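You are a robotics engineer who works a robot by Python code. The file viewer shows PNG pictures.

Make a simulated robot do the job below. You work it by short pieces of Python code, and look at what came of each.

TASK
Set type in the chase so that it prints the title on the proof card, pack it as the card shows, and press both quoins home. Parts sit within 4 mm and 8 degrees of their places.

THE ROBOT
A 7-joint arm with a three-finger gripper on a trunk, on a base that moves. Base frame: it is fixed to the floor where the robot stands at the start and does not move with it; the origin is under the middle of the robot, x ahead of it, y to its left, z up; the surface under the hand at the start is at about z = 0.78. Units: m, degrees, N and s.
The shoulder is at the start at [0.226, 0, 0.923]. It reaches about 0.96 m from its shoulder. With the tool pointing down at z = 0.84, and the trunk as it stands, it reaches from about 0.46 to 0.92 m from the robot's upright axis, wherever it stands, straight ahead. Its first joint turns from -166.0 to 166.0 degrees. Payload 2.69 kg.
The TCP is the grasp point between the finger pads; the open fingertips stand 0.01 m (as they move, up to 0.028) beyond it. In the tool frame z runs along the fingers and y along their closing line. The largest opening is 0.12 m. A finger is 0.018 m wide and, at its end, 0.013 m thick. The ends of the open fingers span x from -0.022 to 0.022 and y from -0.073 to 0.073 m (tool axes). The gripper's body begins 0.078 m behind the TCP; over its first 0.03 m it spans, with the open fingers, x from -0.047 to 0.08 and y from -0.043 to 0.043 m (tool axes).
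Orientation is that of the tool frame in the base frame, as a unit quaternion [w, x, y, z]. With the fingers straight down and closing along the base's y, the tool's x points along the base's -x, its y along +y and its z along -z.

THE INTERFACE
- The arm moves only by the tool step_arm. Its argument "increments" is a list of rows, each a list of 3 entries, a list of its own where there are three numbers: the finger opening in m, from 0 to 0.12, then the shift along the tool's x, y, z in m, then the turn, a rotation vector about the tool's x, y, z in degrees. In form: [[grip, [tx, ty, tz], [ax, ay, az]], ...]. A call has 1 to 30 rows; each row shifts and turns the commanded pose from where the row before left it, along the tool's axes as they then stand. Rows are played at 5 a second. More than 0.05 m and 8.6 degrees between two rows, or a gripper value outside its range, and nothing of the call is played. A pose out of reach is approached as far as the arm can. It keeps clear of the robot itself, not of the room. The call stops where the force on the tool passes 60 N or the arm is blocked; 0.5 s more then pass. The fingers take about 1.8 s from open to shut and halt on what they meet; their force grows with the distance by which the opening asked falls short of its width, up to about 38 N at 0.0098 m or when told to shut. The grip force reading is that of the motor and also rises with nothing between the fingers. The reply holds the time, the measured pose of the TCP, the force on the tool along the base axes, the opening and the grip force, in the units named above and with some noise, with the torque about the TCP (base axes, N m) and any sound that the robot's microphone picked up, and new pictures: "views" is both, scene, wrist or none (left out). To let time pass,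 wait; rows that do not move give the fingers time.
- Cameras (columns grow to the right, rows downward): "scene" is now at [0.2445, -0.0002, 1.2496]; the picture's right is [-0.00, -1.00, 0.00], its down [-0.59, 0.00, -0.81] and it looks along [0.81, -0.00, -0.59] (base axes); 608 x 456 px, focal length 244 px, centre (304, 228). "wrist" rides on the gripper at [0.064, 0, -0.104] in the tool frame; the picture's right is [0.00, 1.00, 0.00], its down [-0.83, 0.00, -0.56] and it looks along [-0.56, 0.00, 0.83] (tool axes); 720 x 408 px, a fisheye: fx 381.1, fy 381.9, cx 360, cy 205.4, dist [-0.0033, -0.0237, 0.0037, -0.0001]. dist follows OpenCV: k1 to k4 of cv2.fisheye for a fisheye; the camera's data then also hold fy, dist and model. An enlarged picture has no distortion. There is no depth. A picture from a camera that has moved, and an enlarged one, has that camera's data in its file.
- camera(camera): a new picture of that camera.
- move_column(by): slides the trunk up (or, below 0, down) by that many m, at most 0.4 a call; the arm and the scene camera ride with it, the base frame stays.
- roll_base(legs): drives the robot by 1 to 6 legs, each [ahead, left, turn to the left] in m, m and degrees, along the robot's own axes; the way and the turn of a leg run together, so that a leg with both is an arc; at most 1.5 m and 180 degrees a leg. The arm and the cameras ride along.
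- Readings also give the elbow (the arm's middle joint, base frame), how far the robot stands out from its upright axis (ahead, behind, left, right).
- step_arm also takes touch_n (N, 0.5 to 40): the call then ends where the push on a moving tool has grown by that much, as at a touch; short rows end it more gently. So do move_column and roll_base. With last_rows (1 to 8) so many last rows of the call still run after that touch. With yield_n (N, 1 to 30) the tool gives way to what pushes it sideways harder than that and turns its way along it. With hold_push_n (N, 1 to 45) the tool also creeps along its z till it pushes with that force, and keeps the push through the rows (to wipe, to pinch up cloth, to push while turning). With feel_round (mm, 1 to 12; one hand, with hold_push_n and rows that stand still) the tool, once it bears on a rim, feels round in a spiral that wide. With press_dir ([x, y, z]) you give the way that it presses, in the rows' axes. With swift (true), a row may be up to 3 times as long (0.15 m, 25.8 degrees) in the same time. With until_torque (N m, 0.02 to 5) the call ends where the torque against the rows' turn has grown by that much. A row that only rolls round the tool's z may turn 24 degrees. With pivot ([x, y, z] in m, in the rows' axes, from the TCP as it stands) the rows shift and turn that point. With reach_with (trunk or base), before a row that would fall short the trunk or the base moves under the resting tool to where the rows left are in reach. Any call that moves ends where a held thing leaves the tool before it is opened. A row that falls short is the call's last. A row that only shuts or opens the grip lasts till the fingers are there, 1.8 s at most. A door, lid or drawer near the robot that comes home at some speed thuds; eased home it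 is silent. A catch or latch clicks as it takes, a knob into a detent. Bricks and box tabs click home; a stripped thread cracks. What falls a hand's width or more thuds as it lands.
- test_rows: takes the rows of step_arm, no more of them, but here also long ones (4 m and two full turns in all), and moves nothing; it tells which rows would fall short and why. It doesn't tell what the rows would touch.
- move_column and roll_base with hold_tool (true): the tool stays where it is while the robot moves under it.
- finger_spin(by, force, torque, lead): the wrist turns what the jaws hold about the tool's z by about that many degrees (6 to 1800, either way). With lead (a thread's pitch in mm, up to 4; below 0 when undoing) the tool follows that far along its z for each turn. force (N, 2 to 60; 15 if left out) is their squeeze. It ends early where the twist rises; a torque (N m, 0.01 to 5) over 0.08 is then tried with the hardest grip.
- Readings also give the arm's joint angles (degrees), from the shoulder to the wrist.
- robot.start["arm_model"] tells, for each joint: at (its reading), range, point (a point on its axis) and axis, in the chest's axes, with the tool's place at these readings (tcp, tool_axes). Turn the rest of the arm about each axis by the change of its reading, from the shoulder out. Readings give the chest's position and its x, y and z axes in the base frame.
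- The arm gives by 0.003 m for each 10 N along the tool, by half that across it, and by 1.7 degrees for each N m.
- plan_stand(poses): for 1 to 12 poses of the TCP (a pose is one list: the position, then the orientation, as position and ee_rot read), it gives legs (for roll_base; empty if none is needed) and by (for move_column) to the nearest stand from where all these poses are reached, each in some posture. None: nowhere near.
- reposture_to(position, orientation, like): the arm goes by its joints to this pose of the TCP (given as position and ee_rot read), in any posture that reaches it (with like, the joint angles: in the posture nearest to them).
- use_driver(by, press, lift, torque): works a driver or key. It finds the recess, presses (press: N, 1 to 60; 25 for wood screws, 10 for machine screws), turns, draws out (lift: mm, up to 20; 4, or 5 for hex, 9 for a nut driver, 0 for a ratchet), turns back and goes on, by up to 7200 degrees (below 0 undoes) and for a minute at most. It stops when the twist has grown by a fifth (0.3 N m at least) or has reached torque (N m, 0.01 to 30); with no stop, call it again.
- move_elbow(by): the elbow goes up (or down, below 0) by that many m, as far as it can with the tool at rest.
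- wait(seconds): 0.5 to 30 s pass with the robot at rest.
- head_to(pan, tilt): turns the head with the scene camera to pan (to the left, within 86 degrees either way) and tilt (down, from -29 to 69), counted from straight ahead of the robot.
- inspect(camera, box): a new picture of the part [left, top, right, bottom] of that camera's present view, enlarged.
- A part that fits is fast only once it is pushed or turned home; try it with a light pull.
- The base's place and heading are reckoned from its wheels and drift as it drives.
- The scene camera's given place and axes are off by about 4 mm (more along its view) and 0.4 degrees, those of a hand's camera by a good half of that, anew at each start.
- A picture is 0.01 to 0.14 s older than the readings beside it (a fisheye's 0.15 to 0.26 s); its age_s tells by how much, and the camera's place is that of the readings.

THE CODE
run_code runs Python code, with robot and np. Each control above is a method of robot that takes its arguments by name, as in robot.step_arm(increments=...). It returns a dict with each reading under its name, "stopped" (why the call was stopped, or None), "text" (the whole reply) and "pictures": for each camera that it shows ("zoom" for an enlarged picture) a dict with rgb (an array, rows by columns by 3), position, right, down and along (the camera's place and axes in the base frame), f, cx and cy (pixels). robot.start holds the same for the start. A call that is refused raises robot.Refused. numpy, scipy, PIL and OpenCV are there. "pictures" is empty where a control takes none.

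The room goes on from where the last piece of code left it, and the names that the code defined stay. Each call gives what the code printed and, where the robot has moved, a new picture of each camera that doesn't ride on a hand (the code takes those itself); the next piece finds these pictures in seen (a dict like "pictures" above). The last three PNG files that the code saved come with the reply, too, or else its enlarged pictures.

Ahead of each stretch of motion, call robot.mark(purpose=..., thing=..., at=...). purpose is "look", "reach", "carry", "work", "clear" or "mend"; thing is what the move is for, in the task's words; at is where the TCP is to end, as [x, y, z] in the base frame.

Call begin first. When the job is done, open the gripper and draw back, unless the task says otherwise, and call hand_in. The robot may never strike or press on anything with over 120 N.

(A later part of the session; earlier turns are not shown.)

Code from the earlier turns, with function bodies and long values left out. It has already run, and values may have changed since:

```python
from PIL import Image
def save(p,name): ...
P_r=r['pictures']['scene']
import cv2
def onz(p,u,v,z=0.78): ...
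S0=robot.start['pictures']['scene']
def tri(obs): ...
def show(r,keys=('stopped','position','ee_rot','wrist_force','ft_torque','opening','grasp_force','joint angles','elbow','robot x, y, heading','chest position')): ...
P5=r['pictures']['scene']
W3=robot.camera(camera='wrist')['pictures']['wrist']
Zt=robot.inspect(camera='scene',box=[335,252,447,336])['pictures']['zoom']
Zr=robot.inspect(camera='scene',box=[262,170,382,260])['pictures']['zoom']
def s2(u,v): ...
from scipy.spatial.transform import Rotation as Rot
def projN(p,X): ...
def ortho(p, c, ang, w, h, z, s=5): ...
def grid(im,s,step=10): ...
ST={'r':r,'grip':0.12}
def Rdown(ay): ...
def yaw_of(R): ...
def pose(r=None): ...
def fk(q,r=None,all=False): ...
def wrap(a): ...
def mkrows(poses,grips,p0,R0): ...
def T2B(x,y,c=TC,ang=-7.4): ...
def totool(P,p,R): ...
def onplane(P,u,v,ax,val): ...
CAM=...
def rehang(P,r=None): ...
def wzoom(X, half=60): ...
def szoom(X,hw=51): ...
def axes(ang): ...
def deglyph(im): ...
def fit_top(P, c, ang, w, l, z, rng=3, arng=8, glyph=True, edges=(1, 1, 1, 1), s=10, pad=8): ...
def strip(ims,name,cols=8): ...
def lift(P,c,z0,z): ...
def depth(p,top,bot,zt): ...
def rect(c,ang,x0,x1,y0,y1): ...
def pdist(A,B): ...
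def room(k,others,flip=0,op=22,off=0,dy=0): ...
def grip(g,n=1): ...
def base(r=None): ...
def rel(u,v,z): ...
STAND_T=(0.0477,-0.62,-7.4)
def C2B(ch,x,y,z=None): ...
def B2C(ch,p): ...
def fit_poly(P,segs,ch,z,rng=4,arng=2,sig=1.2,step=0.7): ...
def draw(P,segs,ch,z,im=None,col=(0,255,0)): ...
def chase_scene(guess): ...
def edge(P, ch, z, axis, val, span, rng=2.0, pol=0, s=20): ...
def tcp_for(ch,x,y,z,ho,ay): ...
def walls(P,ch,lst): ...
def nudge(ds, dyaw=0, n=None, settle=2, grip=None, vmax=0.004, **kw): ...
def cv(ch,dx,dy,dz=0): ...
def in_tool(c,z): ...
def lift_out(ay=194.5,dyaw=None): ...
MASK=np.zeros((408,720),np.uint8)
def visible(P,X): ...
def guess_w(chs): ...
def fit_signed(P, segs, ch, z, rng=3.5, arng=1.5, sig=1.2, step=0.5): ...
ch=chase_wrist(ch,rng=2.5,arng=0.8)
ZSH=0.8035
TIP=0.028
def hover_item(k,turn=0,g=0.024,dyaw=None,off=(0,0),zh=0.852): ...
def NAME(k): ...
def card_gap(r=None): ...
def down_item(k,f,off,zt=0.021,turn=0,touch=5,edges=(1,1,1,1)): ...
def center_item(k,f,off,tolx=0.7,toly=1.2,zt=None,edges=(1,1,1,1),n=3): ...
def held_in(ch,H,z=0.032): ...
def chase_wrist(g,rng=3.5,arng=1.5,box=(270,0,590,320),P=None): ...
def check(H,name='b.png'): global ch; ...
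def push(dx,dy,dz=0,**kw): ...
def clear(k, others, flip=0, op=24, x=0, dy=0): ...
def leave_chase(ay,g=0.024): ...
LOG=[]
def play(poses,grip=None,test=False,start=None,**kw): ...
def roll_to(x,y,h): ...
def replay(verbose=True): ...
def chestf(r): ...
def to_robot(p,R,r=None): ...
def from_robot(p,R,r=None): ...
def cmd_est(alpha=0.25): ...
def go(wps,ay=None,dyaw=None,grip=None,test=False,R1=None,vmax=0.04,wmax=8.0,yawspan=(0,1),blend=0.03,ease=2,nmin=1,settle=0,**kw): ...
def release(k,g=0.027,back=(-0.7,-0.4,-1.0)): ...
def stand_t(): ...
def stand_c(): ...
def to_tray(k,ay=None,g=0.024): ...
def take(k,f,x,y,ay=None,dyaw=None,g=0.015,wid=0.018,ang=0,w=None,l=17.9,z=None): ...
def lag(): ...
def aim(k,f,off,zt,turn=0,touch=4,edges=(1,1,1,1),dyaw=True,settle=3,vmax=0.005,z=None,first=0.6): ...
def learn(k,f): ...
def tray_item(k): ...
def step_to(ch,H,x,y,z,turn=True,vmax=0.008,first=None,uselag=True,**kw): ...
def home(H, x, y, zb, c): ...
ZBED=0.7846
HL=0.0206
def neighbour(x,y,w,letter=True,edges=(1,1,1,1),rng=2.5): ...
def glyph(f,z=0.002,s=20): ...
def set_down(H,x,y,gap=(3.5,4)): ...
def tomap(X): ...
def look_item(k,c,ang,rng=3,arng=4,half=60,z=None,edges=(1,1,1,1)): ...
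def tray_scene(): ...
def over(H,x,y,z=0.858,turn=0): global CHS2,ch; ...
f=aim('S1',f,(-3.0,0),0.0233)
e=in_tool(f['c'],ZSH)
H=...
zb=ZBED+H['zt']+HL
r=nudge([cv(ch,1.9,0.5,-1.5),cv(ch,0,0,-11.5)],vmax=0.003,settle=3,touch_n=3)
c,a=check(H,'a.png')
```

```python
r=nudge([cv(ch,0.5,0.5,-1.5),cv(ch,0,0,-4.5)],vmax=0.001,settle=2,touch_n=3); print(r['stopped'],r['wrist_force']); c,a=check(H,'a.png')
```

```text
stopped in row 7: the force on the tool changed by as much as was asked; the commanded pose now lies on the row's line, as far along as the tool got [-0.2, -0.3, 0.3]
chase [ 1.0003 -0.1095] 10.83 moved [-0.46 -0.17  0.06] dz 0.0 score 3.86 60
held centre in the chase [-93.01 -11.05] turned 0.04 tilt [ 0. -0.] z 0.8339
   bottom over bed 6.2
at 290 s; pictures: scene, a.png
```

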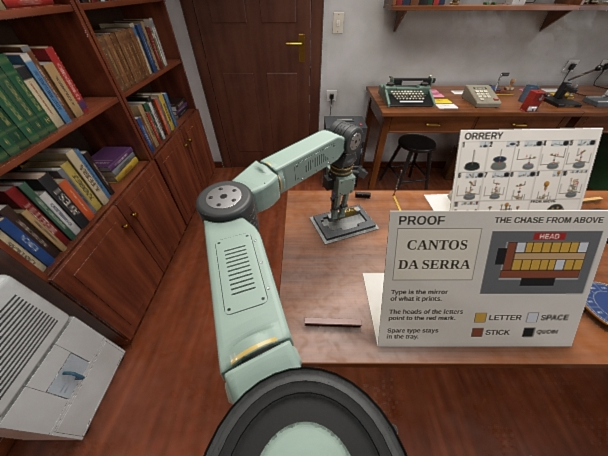

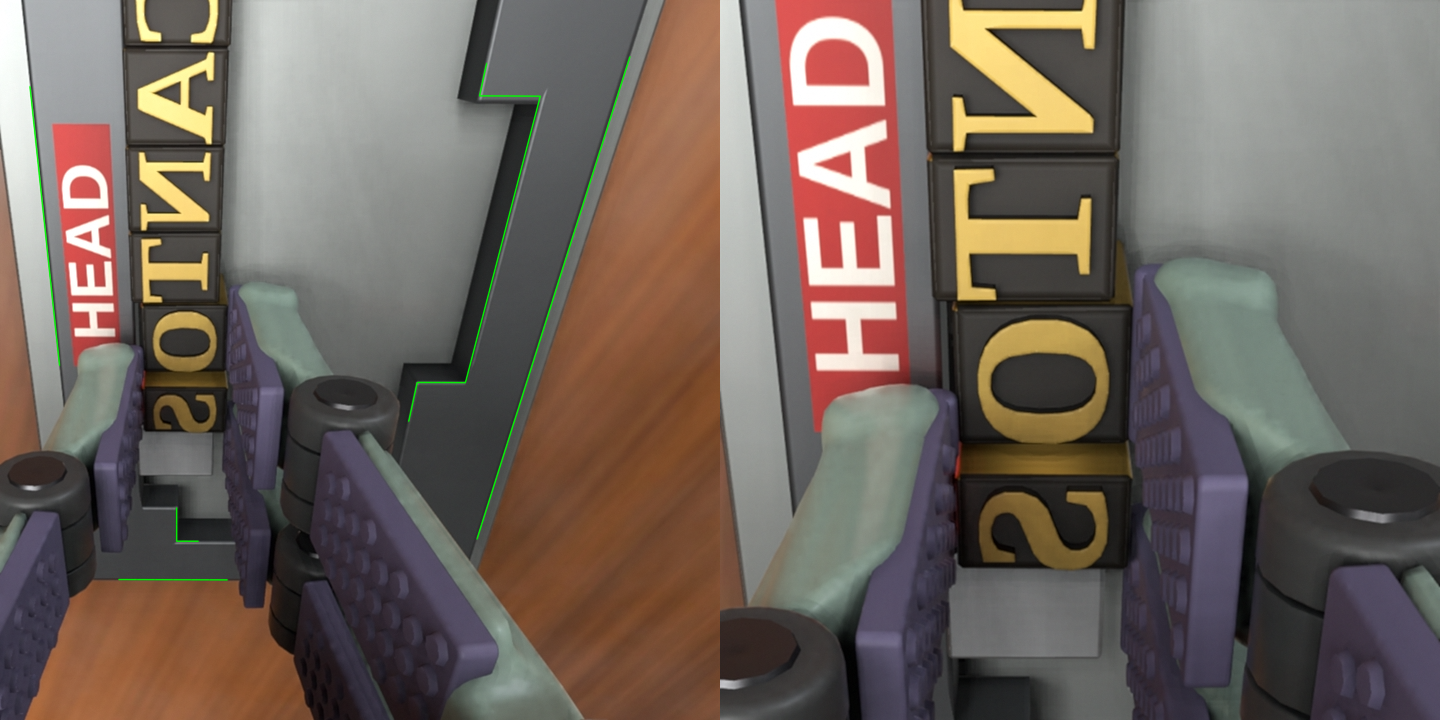

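```python
r=nudge([cv(ch,0,1.7,-0.5),cv(ch,0,0,-6)],vmax=0.0012,settle=2,touch_n=8); print(r['stopped'],r['wrist_force'],r['opening'],r['grasp_force']); c,a=check(H,'a.png')
```

```text
stopped in row 7: the force on the tool changed by as much as was asked; the commanded pose now lies on the row's line, as far along as the tool got [-0.2, 0.6, 1.0] 0.0177 9.1
chase [ 1.0001 -0.1106] 10.84 moved [ 1.13 -0.38  0.01] dz 0.0 score 3.76 61
held centre in the chase [-92.66  -9.32] turned 0.03 tilt [ 0. -0.] z 0.8335
   bottom over bed 5.8
at 292 s; pictures: scene, a.png
```

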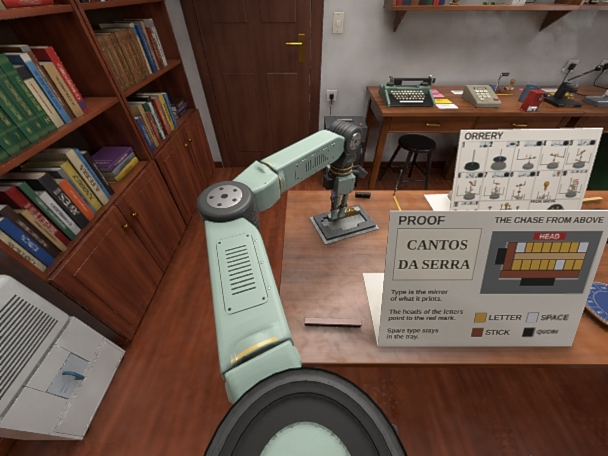

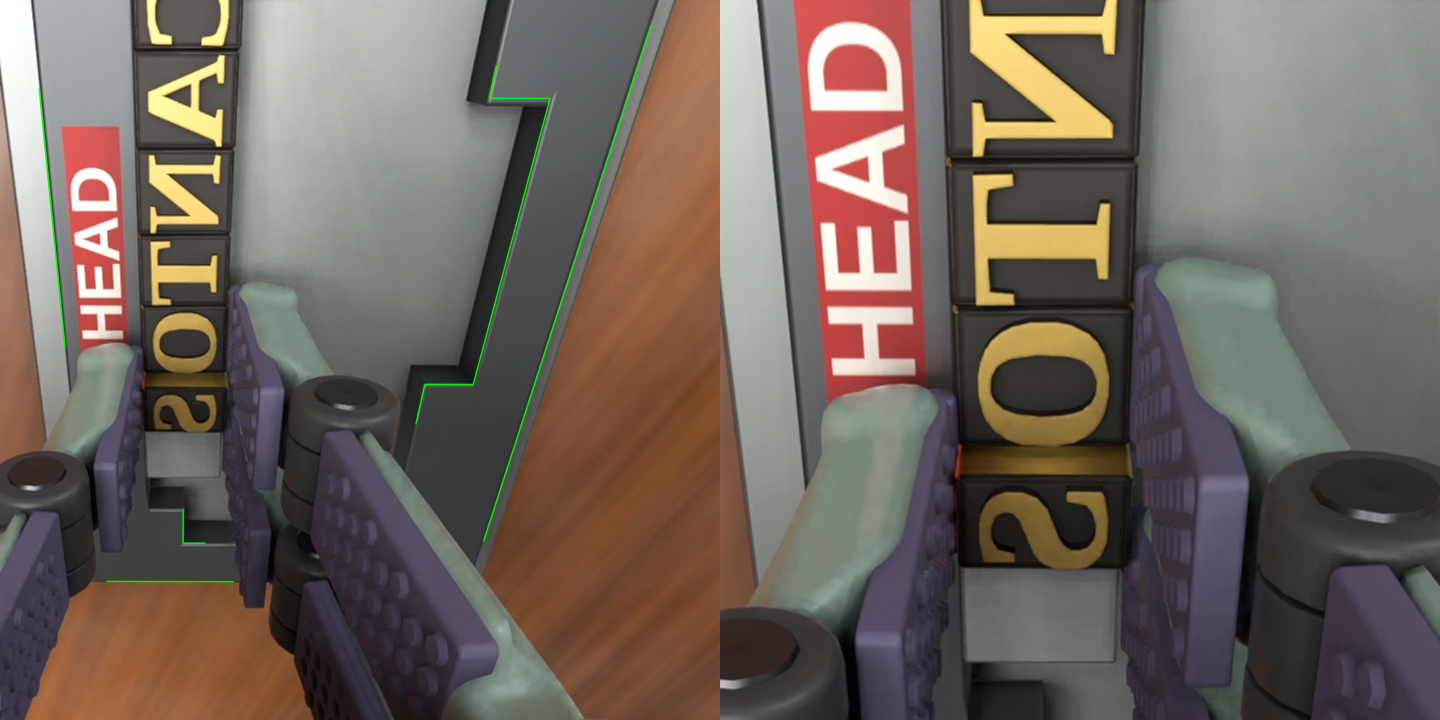

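```python
r=nudge(cv(ch,-0.2,0,0.4),n=1,settle=0)
robot.mark(purpose='clear',thing='letter S in the chase',at=list(rel(0.66,-0.14,1.115)))
r=grip(0.021,3); show(r,('wrist_force','opening'))
Z=rehang(robot.inspect(camera='wrist',box=[280,60,460,240])['pictures']['zoom']); save(Z,'a.png')
```

```text
wrist_force: [-0.5, -0.2, -0.3] | opening: 0.0209
at 294 s; pictures: scene, a.png
```

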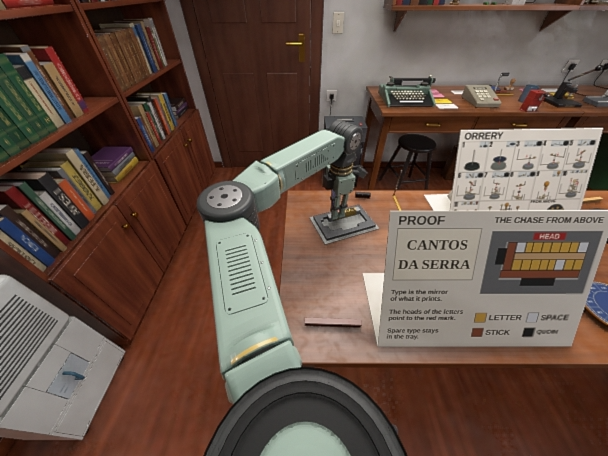

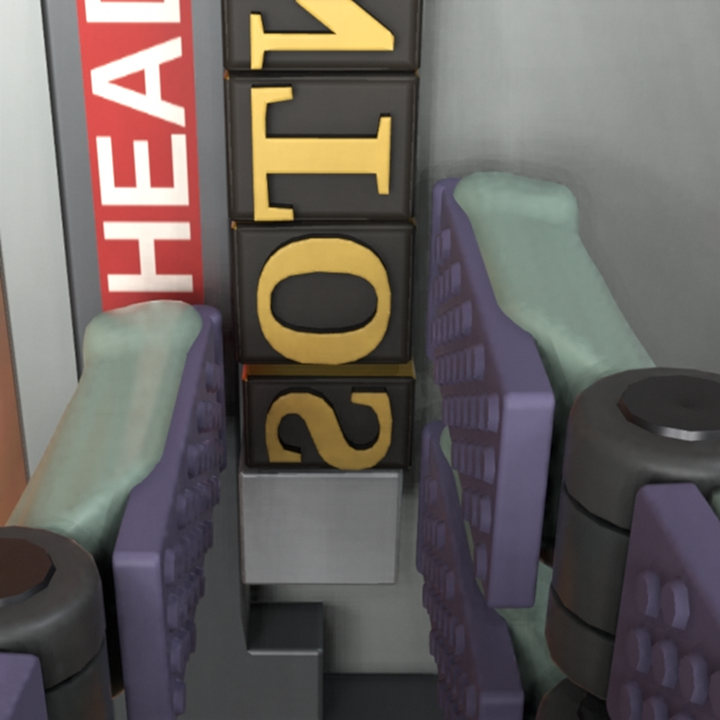

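```python
def tomap3(X): return np.r_[tomap(X),round(X[2],4)]
print('rod top',tomap3(tri([(Zr,455,32),(W3,316,310),(Z if False else P_r,*projN(P_r,[0,0,0])*0+[334,157])])[0]),tomap3(tri([(Zr,455,32),(W3,316,310)])[0]))
print('rod foot',tomap3(tri([(Zr,421,256),(W3,325,217)])[0]))
for uv in ((363,138),(515,123),(519,135),(367,149)): print('strip top',tomap3(onz(Zr,*uv,0.795)))
print('orrery card corners',tomap3(onz(P5,311,227,0.78)),tomap3(tri([(P5,310,127),(P_r,289,137),(S0,553,134)])[0]))
print('quoin',[tomap3(onz(Zr,*uv,0.797)) for uv in ((60,315),(102,328),(93,340),(51,328))])
print('stand',tomap(np.array(STAND_T[:2])),'table edge',tomap(onz(P5,400,356,0.78)),tomap(onz(P5,560,350,0.78)),'table seam/leg',tomap(onz(P5,597,349,0.78)))
print('sun',tomap3(tri([(P5,496,207),(W3,58,238)])[0]))
Image.fromarray(np.asarray(W3['rgb']).astype(np.uint8)[140:340,240:520]).resize((1120,800),Image.BICUBIC).save('a.png')
```

```text
rod top [-87.     247.2      0.9756] [-89.8    228.5      0.9884]
rod foot [-86.1    238.3      0.8195]
strip top [-107.5    387.8      0.795]
strip top [  4.9   406.2     0.795]
strip top [  5.5   392.      0.795]
strip top [-105.6    375.1      0.795]
orrery card corners [-191.7   248.2     0.78] [-197.7     409.6       1.0431]
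quoin [array([-308.7  ,  207.4  ,    0.797]), array([-282.   ,  196.5  ,    0.797]), array([-286.7  ,  186.5  ,    0.797]), array([-313.1  ,  196.3  ,    0.797])]
stand [-209.9 -558. ] table edge [  -5.9 -144.3] [ 346.9 -129.9] table seam/leg [ 429.5 -127.3]
sun [400.     282.9      0.8375]
at 294 s; pictures: a.png
```

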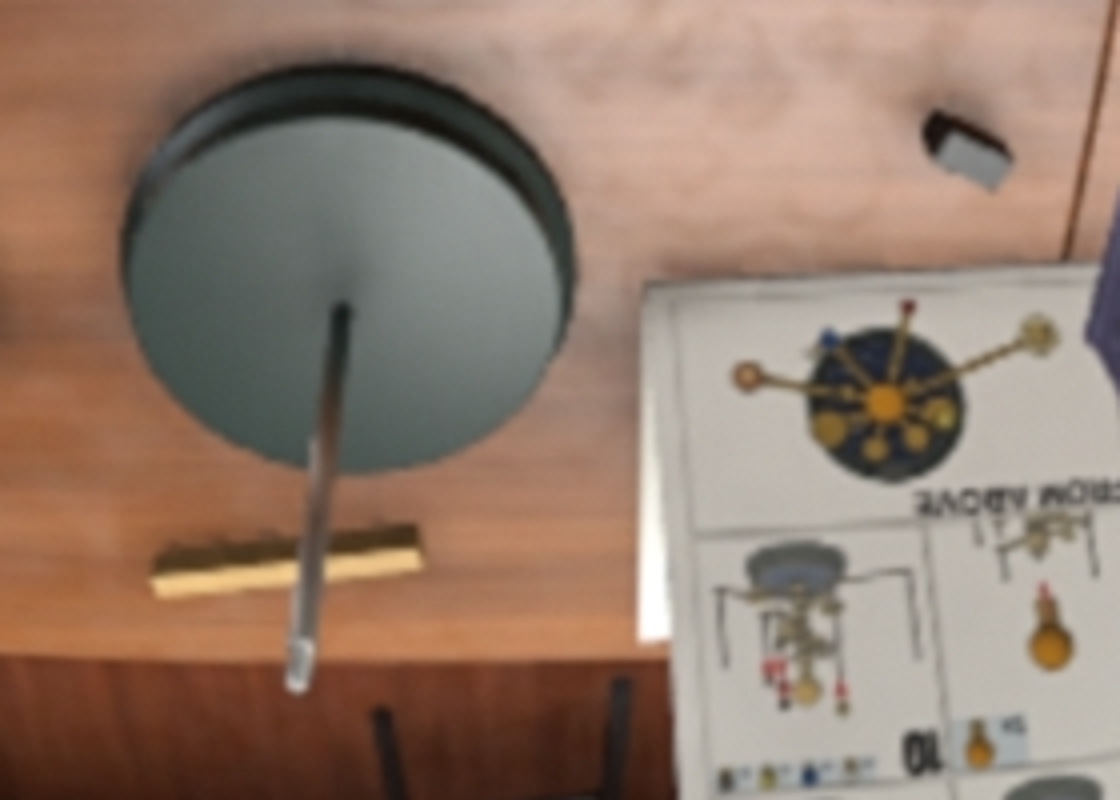

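```python
def M2B(x,y):
    c0,c1,Rz,a=ST['trayT']; return c1+Rz@(T2B(x,y)-c0)
def B2M(p):
    c0,c1,Rz,a=ST['trayT']; return tomap(c0+Rz.T@(np.asarray(p)[:2]-c1))
aT=-7.4+ST['trayT'][3]
leave_chase(aT+189,g=0.024)
robot.mark(purpose='reach',thing='tan strip between the lines',at=[*M2B(1,398),0.82])
r=roll_to(*M2B(195,-530),aT); show(r,('stopped','robot x, y, heading')); P=tray_scene(); save(P,'b.png'); print(B2M(base()[0]),base()[1]+7.4-ST['trayT'][3])
```

```text
stopped: None | position: [0.7997, -0.0306, 1.1146] | joint angles: [-33.8, 115.5, 65.1, 89.5, 62.5, 112.5, 14.8]
stopped: None | robot x, y, heading: [-0.0272, -0.985, -9.5]
tray match 0.13 shift [-91.772  -36.3048] turn -3.25
[ 141.7 -491.1] 1.1500000000000004
at 306 s; pictures: scene, c.png, b.png
```

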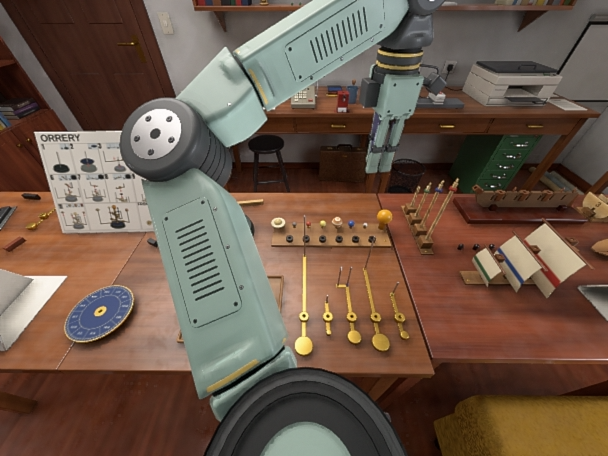

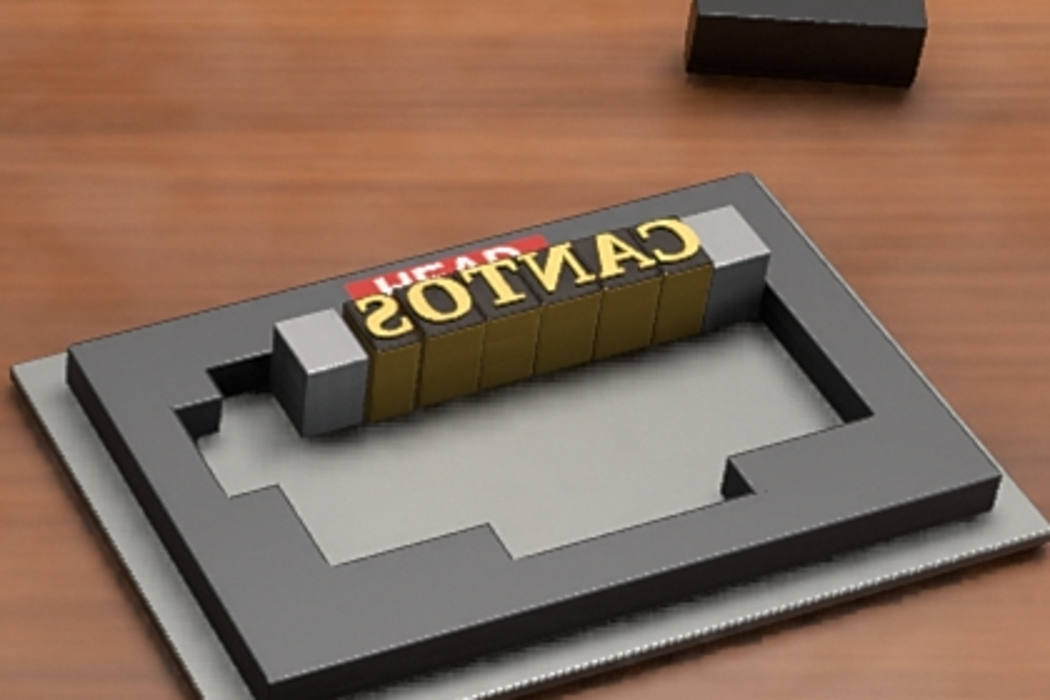

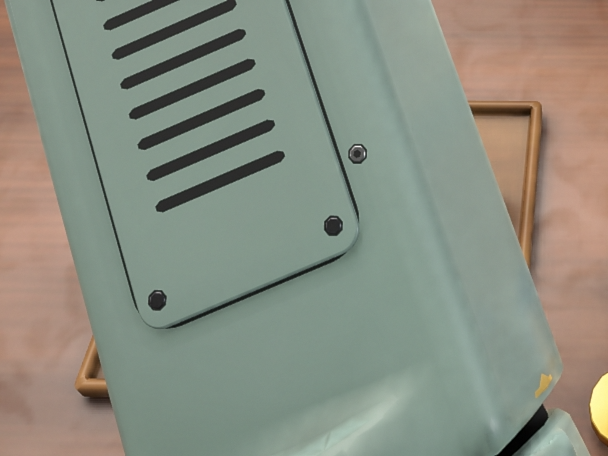

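```python
A0=np.array([onz(Zt,*s2(132,812),0.788)[:2],onz(Zt,*s2(915,140),0.788)[:2]]); A1=np.array([onz(P,78,387,0.788)[:2],onz(P,541,102,0.788)[:2]])
print(np.linalg.norm(A0[1]-A0[0]),np.linalg.norm(A1[1]-A1[0]))
a=-4.0; Rz=Rot.from_euler('z',a,degrees=True).as_matrix()[:2,:2]; c0=T2B(-10,-5); c1=A1[0]-Rz@(A0[0]-c0); print(1000*(c1-c0))
ST['trayT']=(c0,c1,Rz,a); ST['tc']=c1
Sc=robot.camera(camera='scene')['pictures']['scene']; print('robot',B2M(base()[0]),base()[1]+7.4-a,'edge',B2M(onz(Sc,300,372,0.78)),B2M(onz(Sc,430,375,0.78)),B2M(onz(Sc,100,369,0.78)))
Zr2=szoom([*M2B(-20,390),0.79]); save(Zr2,'a.png')
```

```text
0.28427738096732114 0.2810299429045143
[-59.2406 -13.2677]
robot [ 177.1 -516.4] 1.9000000000000004 edge [ 158.4 -135.2] [ 422.4 -132.8] [-254.2 -141.9]
at 306 s; pictures: a.png
```

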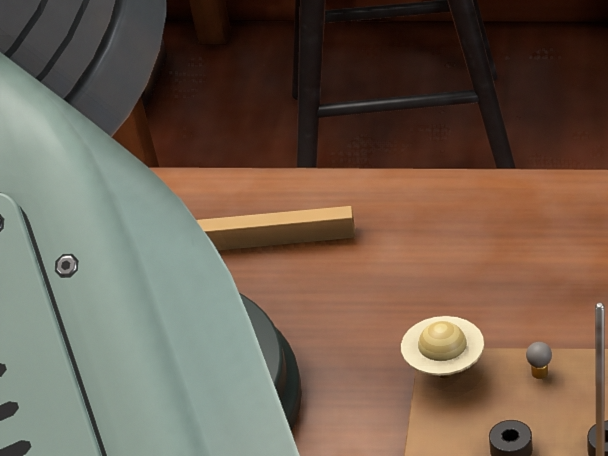

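```python
ZST=0.7953
e1,e2,e3=[onz(Zr2,*uv,ZST) for uv in ((351,206.5),(353,219),(206,232.5))]; ax=(e2-e3)[:2]/np.linalg.norm((e2-e3)[:2]); aR=np.degrees(np.arctan2(ax[1],ax[0]))+90
END=(e1+e2)[:2]/2+[-0.002,0.001]; print(B2M(END),aR,np.linalg.norm(e1-e2))
r=robot.roll_base(legs=[[0.042,-0.025,0]]); ST['r']=r; LOG.append(('roll',None,{k:v for k,v in r.items() if k!='pictures'})); show(r,('stopped','robot x, y, heading','position')); print(B2M(base()[0]))
g0=END-0.004*ax; sh=fk(r['joint angles'],r,True)[2][1]; print('shoulder',sh,np.linalg.norm(g0-sh[:2]))
t=go([[*(g0-0.02*axes(aR)[1]),1.08],[*g0,0.818]],ay=aR+180,blend=0.08,test=True); print(t['text'])
```

```text
[  4.  398.7] -1.2984039353513879 0.01220574356982783
stopped: None | robot x, y, heading: [0.0099, -1.0159, -9.6] | position: [0.6408, -1.2663, 1.1146]
[ 200.  -473.9]
shoulder [ 0.2303 -1.0546  1.0288] 0.6767505950315184
every row is in reach
at 307 s; pictures: scene
```

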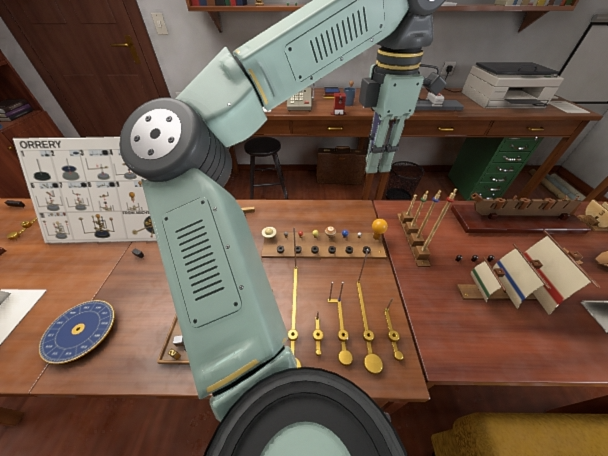

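```python
def arm_pts(r=None):
    r=r or ST['r']; _,_,pts=fk(r['joint angles'],r,True); q=[pts[1],np.array(r['elbow']),pts[5],pose(r)[0]]
    return np.vstack([a+(b-a)*t for a,b in zip(q[:-1],q[1:]) for t in np.linspace(0,1,30)])
def rod_gap(x=-87,y=240,top=0.99):
    G=np.array([[*M2B(x,y),z] for z in np.linspace(0.8,top,20)]); return round(np.linalg.norm(arm_pts()[:,None]-G[None],axis=2).min(),3)
r=go([[*M2B(25,385),0.97],[*g0,0.865]],ay=aR+180,blend=0.08,settle=3,grip=0.022); show(r); print('rod',rod_gap(),'thin rod',rod_gap(160,165,0.94),B2M(r['elbow']))
W7=rehang(robot.camera(camera='wrist')['pictures']['wrist']); save(W7,'a.png')
Pz=rehang(robot.inspect(camera='wrist',box=[270,70,450,330])['pictures']['zoom']); Image.fromarray(grid(ortho(Pz,g0-0.045*ax,aR,150,50,ZST,8),8,10)).save('b.png')
```

```text
stopped: None | position: [0.905, -0.9911, 0.8633] | ee_rot: [0.0, -0.7, 0.714, -0.002] | wrist_force: [-0.5, -0.6, 0.1] | ft_torque: [-0.05, 0.01, -0.01] | opening: 0.0215 | grasp_force: 0.1 | joint angles: [-41.0, 94.8, 86.4, 50.9, 88.3, 95.7, 71.1] | elbow: [0.5537, -0.9004, 1.0626] | robot x, y, heading: [0.0101, -1.0161, -9.6] | chest position: [0.1335, -1.0375, 1.0291]
rod 0.119 thin rod 0.221 [-20.7  36.3]
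at 311 s; pictures: scene, a.png, b.png
```

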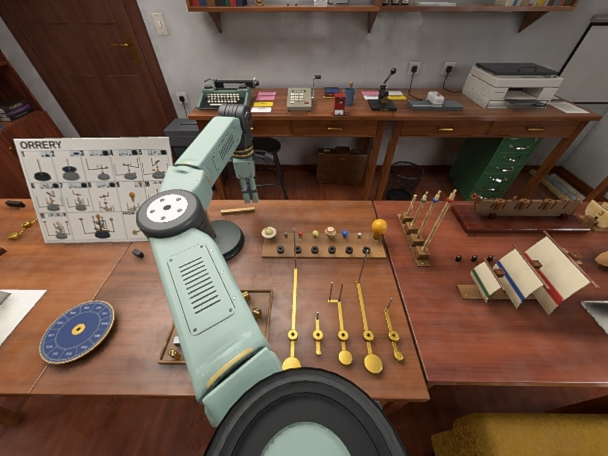

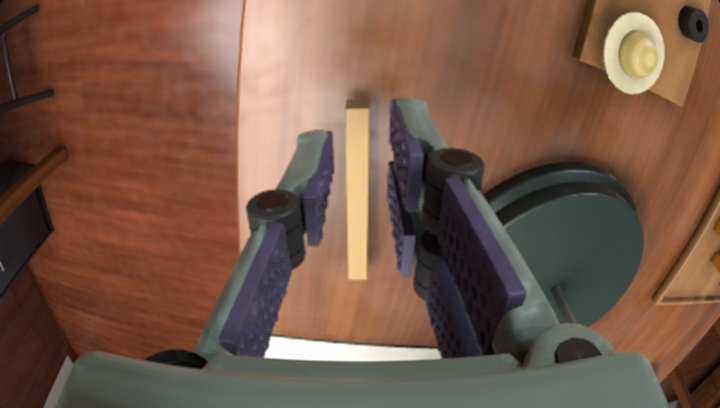

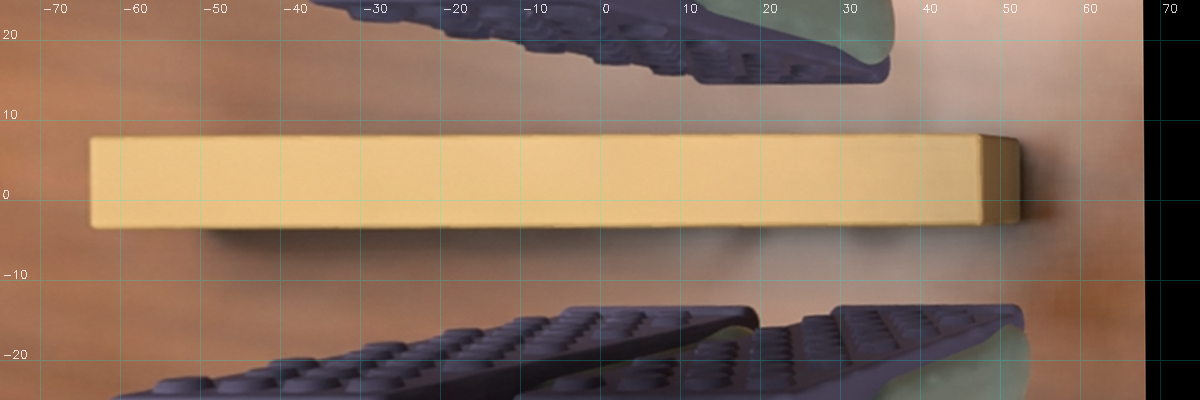

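```python
def look_bar(c,ang,L,Wd,z,rng=3,edges=(1,1,1,1),box=(270,60,450,340),arng=2,P=None):
    P=P or rehang(robot.inspect(camera='wrist',box=list(box))['pictures']['zoom'])
    f=fit_top(P,c,ang,L,Wd,z,rng=rng,arng=arng,glyph=False,edges=edges,s=8,pad=10); f['P']=P; rt,up=axes(f['ang']); f['end']=f['c']+rt*f['w']/2000
    print('bar: right end in tool',in_tool(f['end'],z).round(2),'yaw off',round(wrap(f['ang']+180-yaw_of(pose()[1])),2),'size',round(f['w'],2),round(f['l'],2),'score',round(f['score'],1)); return f
ZST=0.7938; rt,up=axes(aR)
f=look_bar(g0-0.045*ax+(-9*rt+2.4*up)/1000,aR,112.5,11.6,ZST,P=Pz)
def aim_pt(c,z,ang,off,zt,turn=0,touch=4,vmax=0.006,first=0.6):
    p,R=pose(); e=in_tool(c,z); d=np.array([e[0]-off[0],e[1]-off[1],e[2]-zt*1000]); da=wrap(ang+180+turn-yaw_of(R))
    L=lag(); D=R@d-L*[0.7,0.7,1]; ds=[D] if abs(D[2])<12 else [D*[1,1,first],D*[0,0,1-first]]
    r=nudge(ds,dyaw=da if abs(da)>0.4 else 0,vmax=vmax,settle=3,touch_n=touch); print('asked',d.round(1),'lag',(R.T@L).round(1),r['stopped'],r['wrist_force']); return r
aim_pt(f['end'],ZST,f['ang'],(4.2,0),0.0233,vmax=0.008); print('rod',rod_gap())
f=look_bar(f['c'],f['ang'],f['w'],f['l'],ZST); strip([f['im']],'a.png'); save(f['P'],'b.png')
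```

```text
bar: right end in tool [ 3.06 -1.66 69.51] yaw off 0.06 size 112.38 11.6 score 15.7
asked [-1.1 -1.7 46.2] lag [ 0.8 -0.7 -1.3] None [0.1, -0.1, -0.7]
rod 0.092
bar: right end in tool [ 3.44 -1.64 21.81] yaw off 0.09 size 111.87 11.58 score 14.2
at 314 s; pictures: scene, a.png, b.png
```

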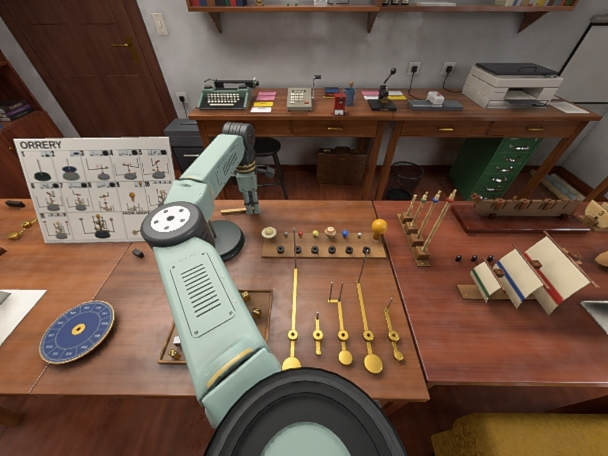

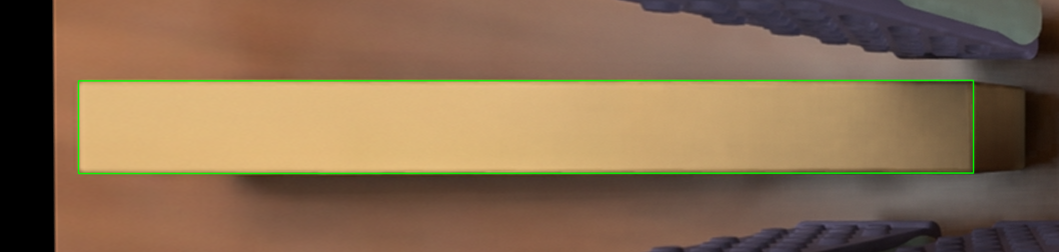

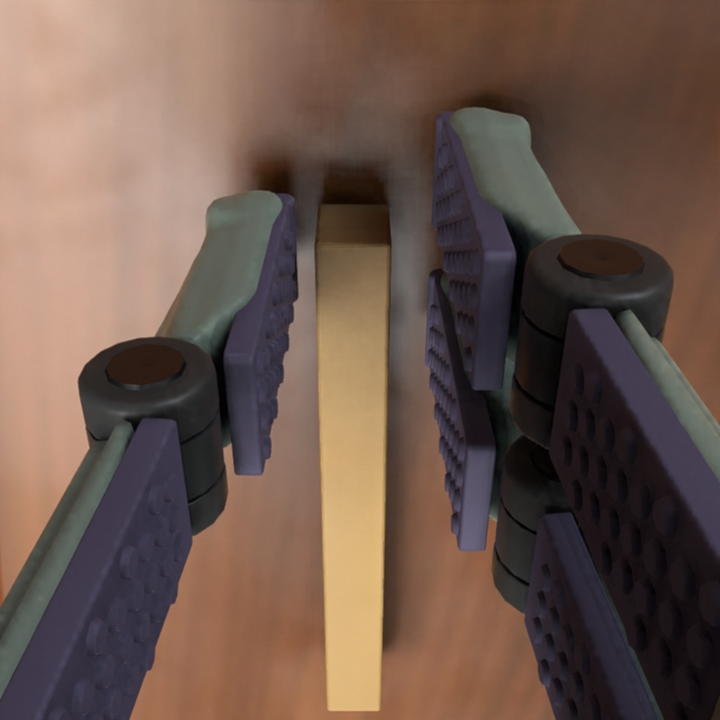

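```python
def held_bar(L,Wd,zt,xc,box=(270,60,450,340),edges=(1,1,1,1),rng=3,ang=0,yc=0):
    P=rehang(robot.inspect(camera='wrist',box=list(box))['pictures']['zoom'])
    Rn=Rdown(180); Q=dict(P,position=Rn@CAM['position'],right=Rn@CAM['right'],down=Rn@CAM['down'],along=Rn@CAM['along'])
    f=fit_top(Q,(Rn@np.array([xc/1000,yc/1000,0]))[:2],ang,L,Wd,-zt,rng=rng,arng=2,glyph=False,s=8,pad=10,edges=edges); ho=1000*Rn.T@np.array([*f['c'],0]); f['P']=P; f['Q']=Q
    f['ho']=ho[:2]; f['dang']=f['ang']-ang; f['zt']=zt; print('held bar centre',ho[:2].round(2),'turned',round(f['dang'],2),'size',round(f['w'],2),round(f['l'],2),'score',round(f['score'],1)); return f
r=grip(0.008,2); show(r,('wrist_force','opening','grasp_force'))
robot.mark(purpose='carry',thing='tan strip to its place under the first line',at=list(C2B(CHS2,np.array(-5.),np.array(-24.),0.83)))
if abs(r['opening']-0.012)<0.001:
    p=pose()[0]; r=go(p+[0,0,0.035],vmax=0.015,settle=2); show(r,('stopped','wrist_force','opening','grasp_force'))
    H=held_bar(112.5,11.7,0.0225,3.1-56.2); strip([H['im']],'a.png'); save(H['P'],'b.png'); save(szoom([*M2B(-45,390),0.82]),'c.png')
```

```text
wrist_force: [0.4, -0.6, -0.3] | opening: 0.0122 | grasp_force: 16.3
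stopped: None | wrist_force: [-0.4, 0.1, -0.6] | opening: 0.0122 | grasp_force: 16.7
held bar centre [-53.48  -0.75] turned -0.86 size 112.87 11.49 score 13.7
at 316 s; pictures: scene, a.png, b.png, c.png
```

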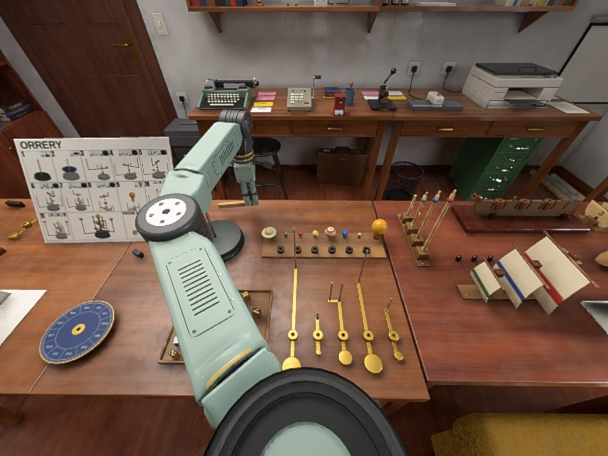

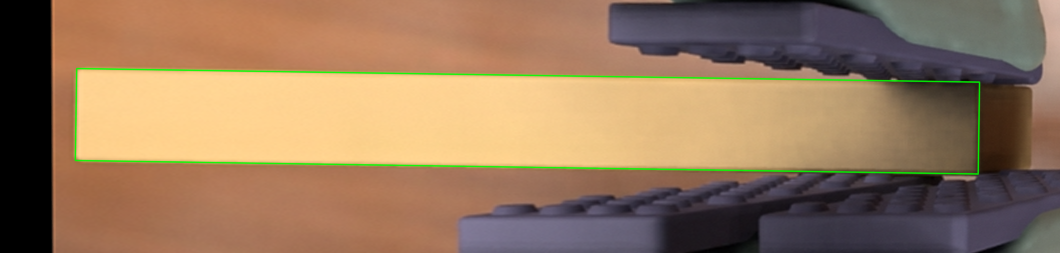

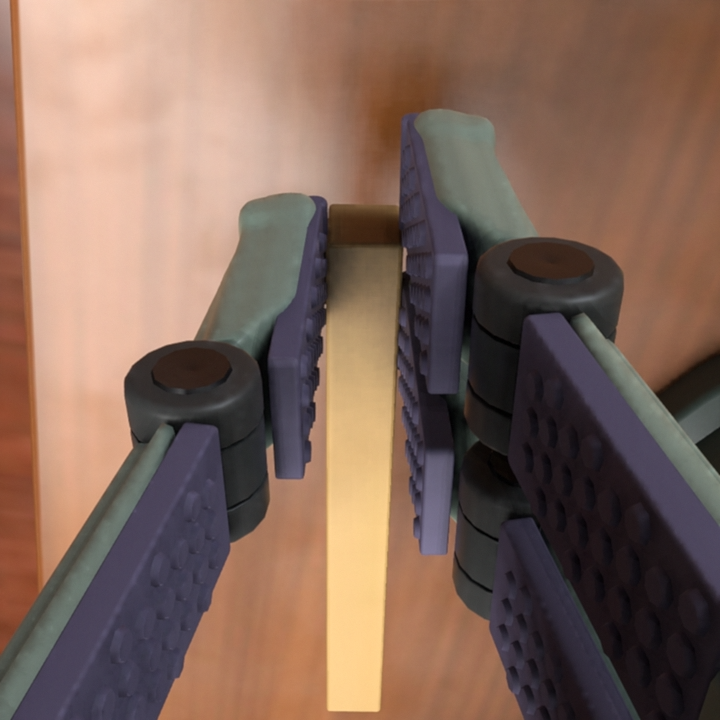

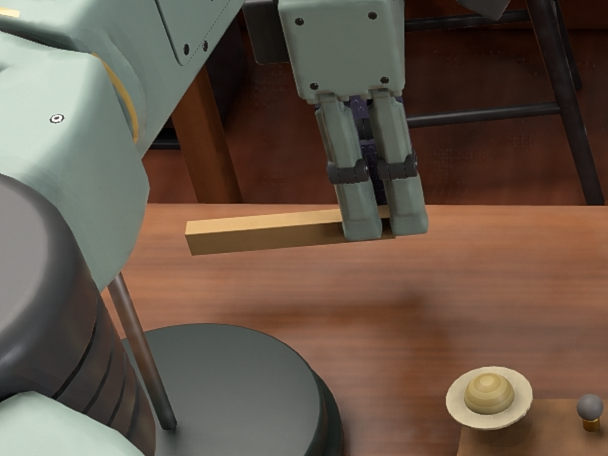

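```python
r=go([[*M2B(30,380),1.0],rel(0.66,-0.14,1.115)],ay=CHS2['ang']+181,blend=0.1); show(r,('stopped','position','opening','grasp_force'))
H=held_bar(112.5,11.7,0.0225,-53.4); H['h']=0.015; H['k']='strip'
if H['score']>9 and abs(H['w']-112.8)<0.8:
    r=roll_to(*stand_c()); show(r,('stopped','opening','robot x, y, heading'))
    cv2.fillPoly(MASK,[np.int32([(345,120),(378,120),(378,345),(345,345)])],1)
    c,a=over(H,-56.5-3.5,-24-4,z=0.856)
```

```text
stopped: None | position: [0.6359, -1.2668, 1.1158] | opening: 0.0122 | grasp_force: 15.9
held bar centre [-53.59  -0.81] turned -0.82 size 112.61 11.54 score 12.3
stopped: None | opening: 0.0122 | robot x, y, heading: [0.1922, 0.203, -14.0]
scene chase [ 0.9981 -0.111 ] 10.43 4.48
stopped: None | position: [0.9668, -0.1052, 0.8532] | wrist_force: [-0.3, 0.5, 0.1] | joint angles: [-27.6, 98.6, 91.9, 75.4, 81.2, 90.7, 16.7]
chase [ 0.9967 -0.1086] 10.72 moved [1.25 0.56 0.05] dz -0.4 score 3.58 56
held centre in the chase [-62.76 -28.93] turned 0.07 tilt [-0.37  0.45] z 0.8532
at 332 s; pictures: scene, b.png, a.png
```

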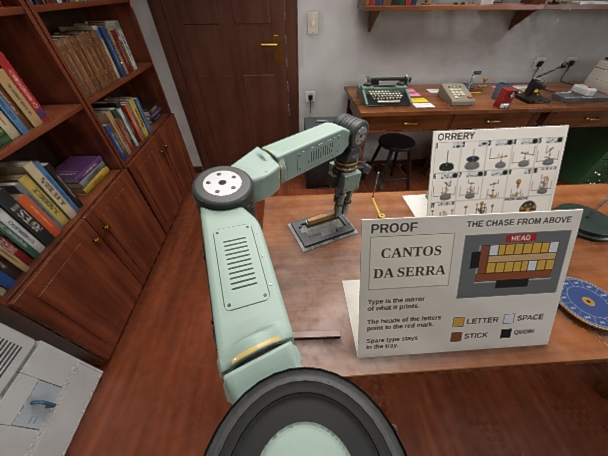

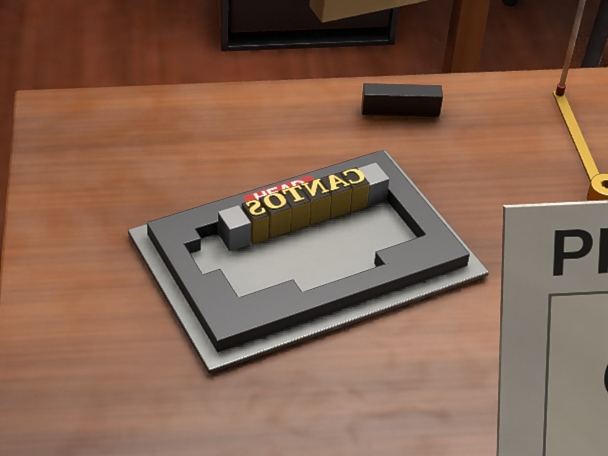

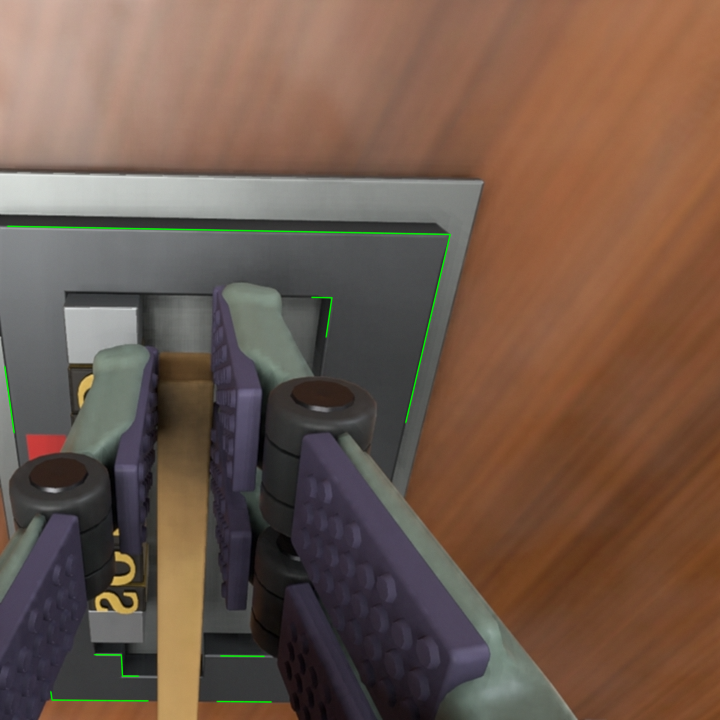

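```python
_cw=chase_wrist
def chase_wrist(g,rng=3.5,arng=1.5,box=(215,0,555,340),P=None): return _cw(g,rng,arng,box,P)
def check(H,name='b.png',box=(270,50,450,230)):
    global ch
    ch=chase_wrist(ch,rng=3,arng=0.8); c,a=held_in(ch,H); zz=pose()[0][2]-ch['dz']-ZBED; print('   bottom over bed',round(1000*(zz-H['zt']-H.get('h',HL)),1),'tips over bed',round(1000*(zz-TIP),1))
    Z=rehang(robot.inspect(camera='wrist',box=list(box))['pictures']['zoom']); strip([ch['im'],np.asarray(Z['rgb']).astype(np.uint8)],name); return c,a
step_to(ch,H,-58.5,-26.3,ZBED+TIP+0.025,touch_n=3,vmax=0.005); c,a=check(H,'a.png')
```

```text
lag [ 0.5 -0.9  2.1] stopped None | force right, head, up [0.8 0.6 0.4]
chase [ 0.9953 -0.1082] 10.64 moved [-0.98 -1.02 -0.06] dz 0.8 score 3.77 52
held centre in the chase [-58.01 -26.01] turned 0.15 tilt [-0.37  0.45] z 0.8384
   bottom over bed 15.5 tips over bed 25.0
at 334 s; pictures: scene, a.png
```

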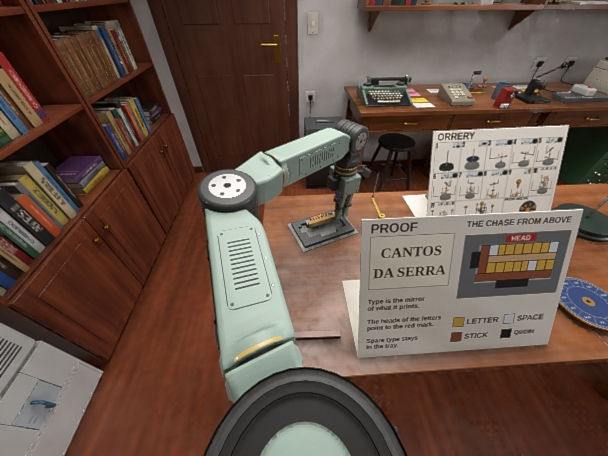

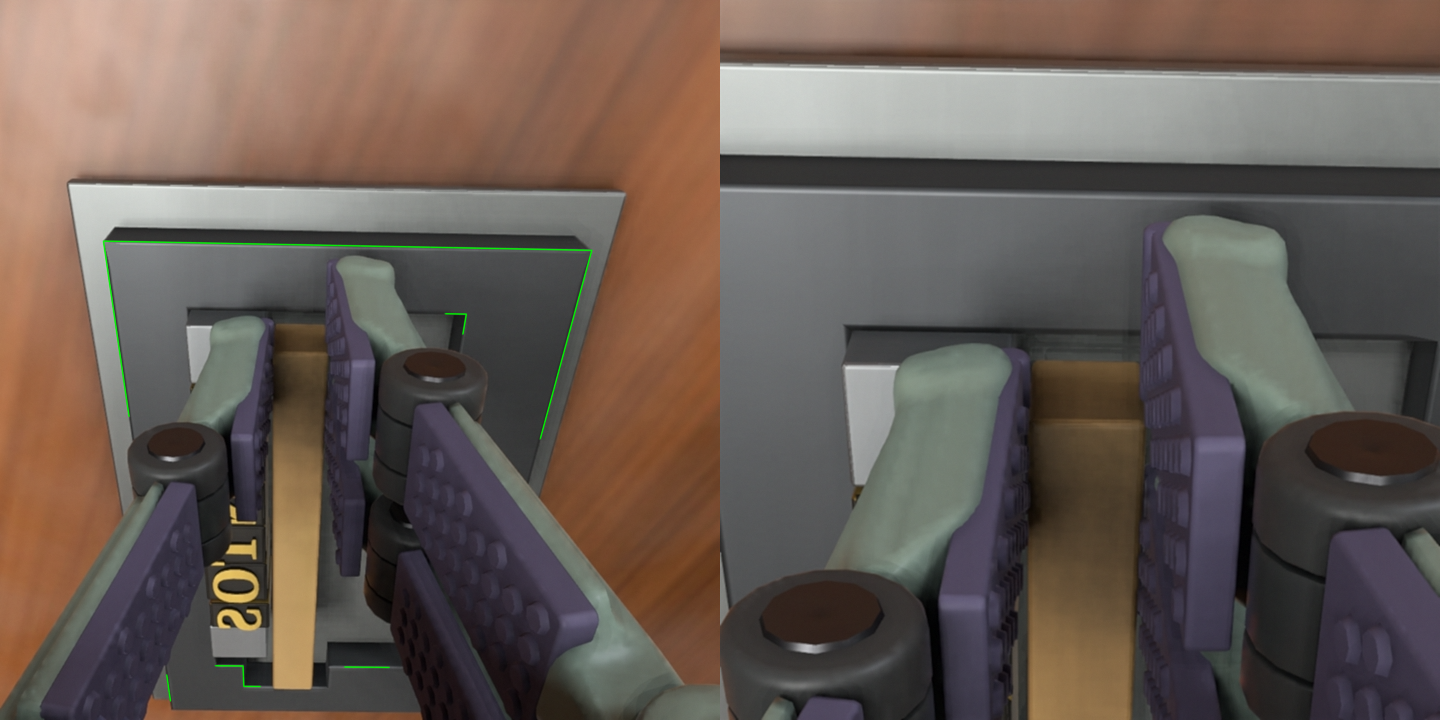

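```python
r=nudge([cv(ch,0.6,1.3,-3),cv(ch,0,0,-5)],vmax=0.0012,settle=2,touch_n=3); print(r['stopped'],r['wrist_force']); c,a=check(H,'a.png')
```

```text
stopped in row 8: the force on the tool changed by as much as was asked; the commanded pose now lies on the row's line, as far along as the tool got [0.1, 0.7, 0.3]
chase [ 0.9956 -0.1084] 10.67 moved [0.04 0.28 0.  ] dz 0.4 score 3.52 49
held centre in the chase [-57.51 -24.87] turned 0.12 tilt [-0.28  0.38] z 0.8341
   bottom over bed 11.6 tips over bed 21.1
at 336 s; pictures: scene, a.png
```

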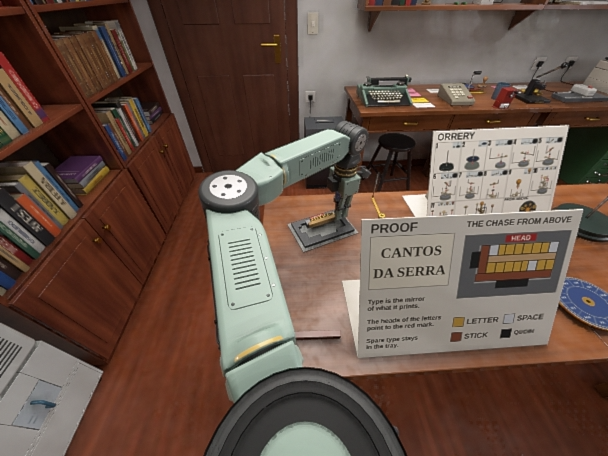

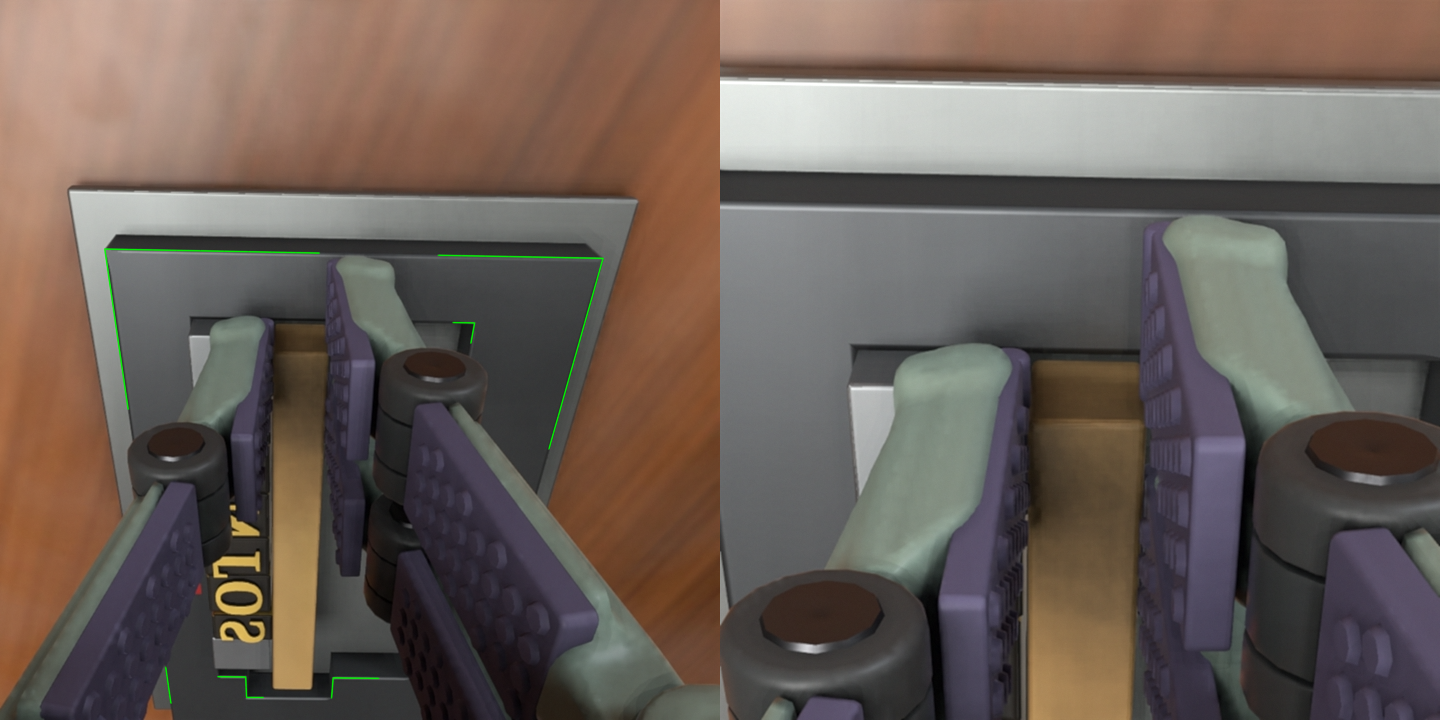

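```python
r=nudge([cv(ch,-0.9,0,0),cv(ch,0,0,-4.5)],vmax=0.0012,settle=2,touch_n=3.5); print(r['stopped'],r['wrist_force'],r['ft_torque']); c,a=check(H,'a.png')
```

```text
stopped in row 5: the force on the tool changed by as much as was asked; the commanded pose now lies on the row's line, as far along as the tool got [0.2, 0.5, 0.8] [0.0, -0.01, 0.0]
chase [ 0.9962 -0.1074] 10.66 moved [-0.8   0.7  -0.01] dz 0.0 score 3.81 52
held centre in the chase [-58.24 -24.47] turned 0.13 tilt [-0.28  0.38] z 0.8339
   bottom over bed 11.8 tips over bed 21.3
at 337 s; pictures: scene, a.png
```

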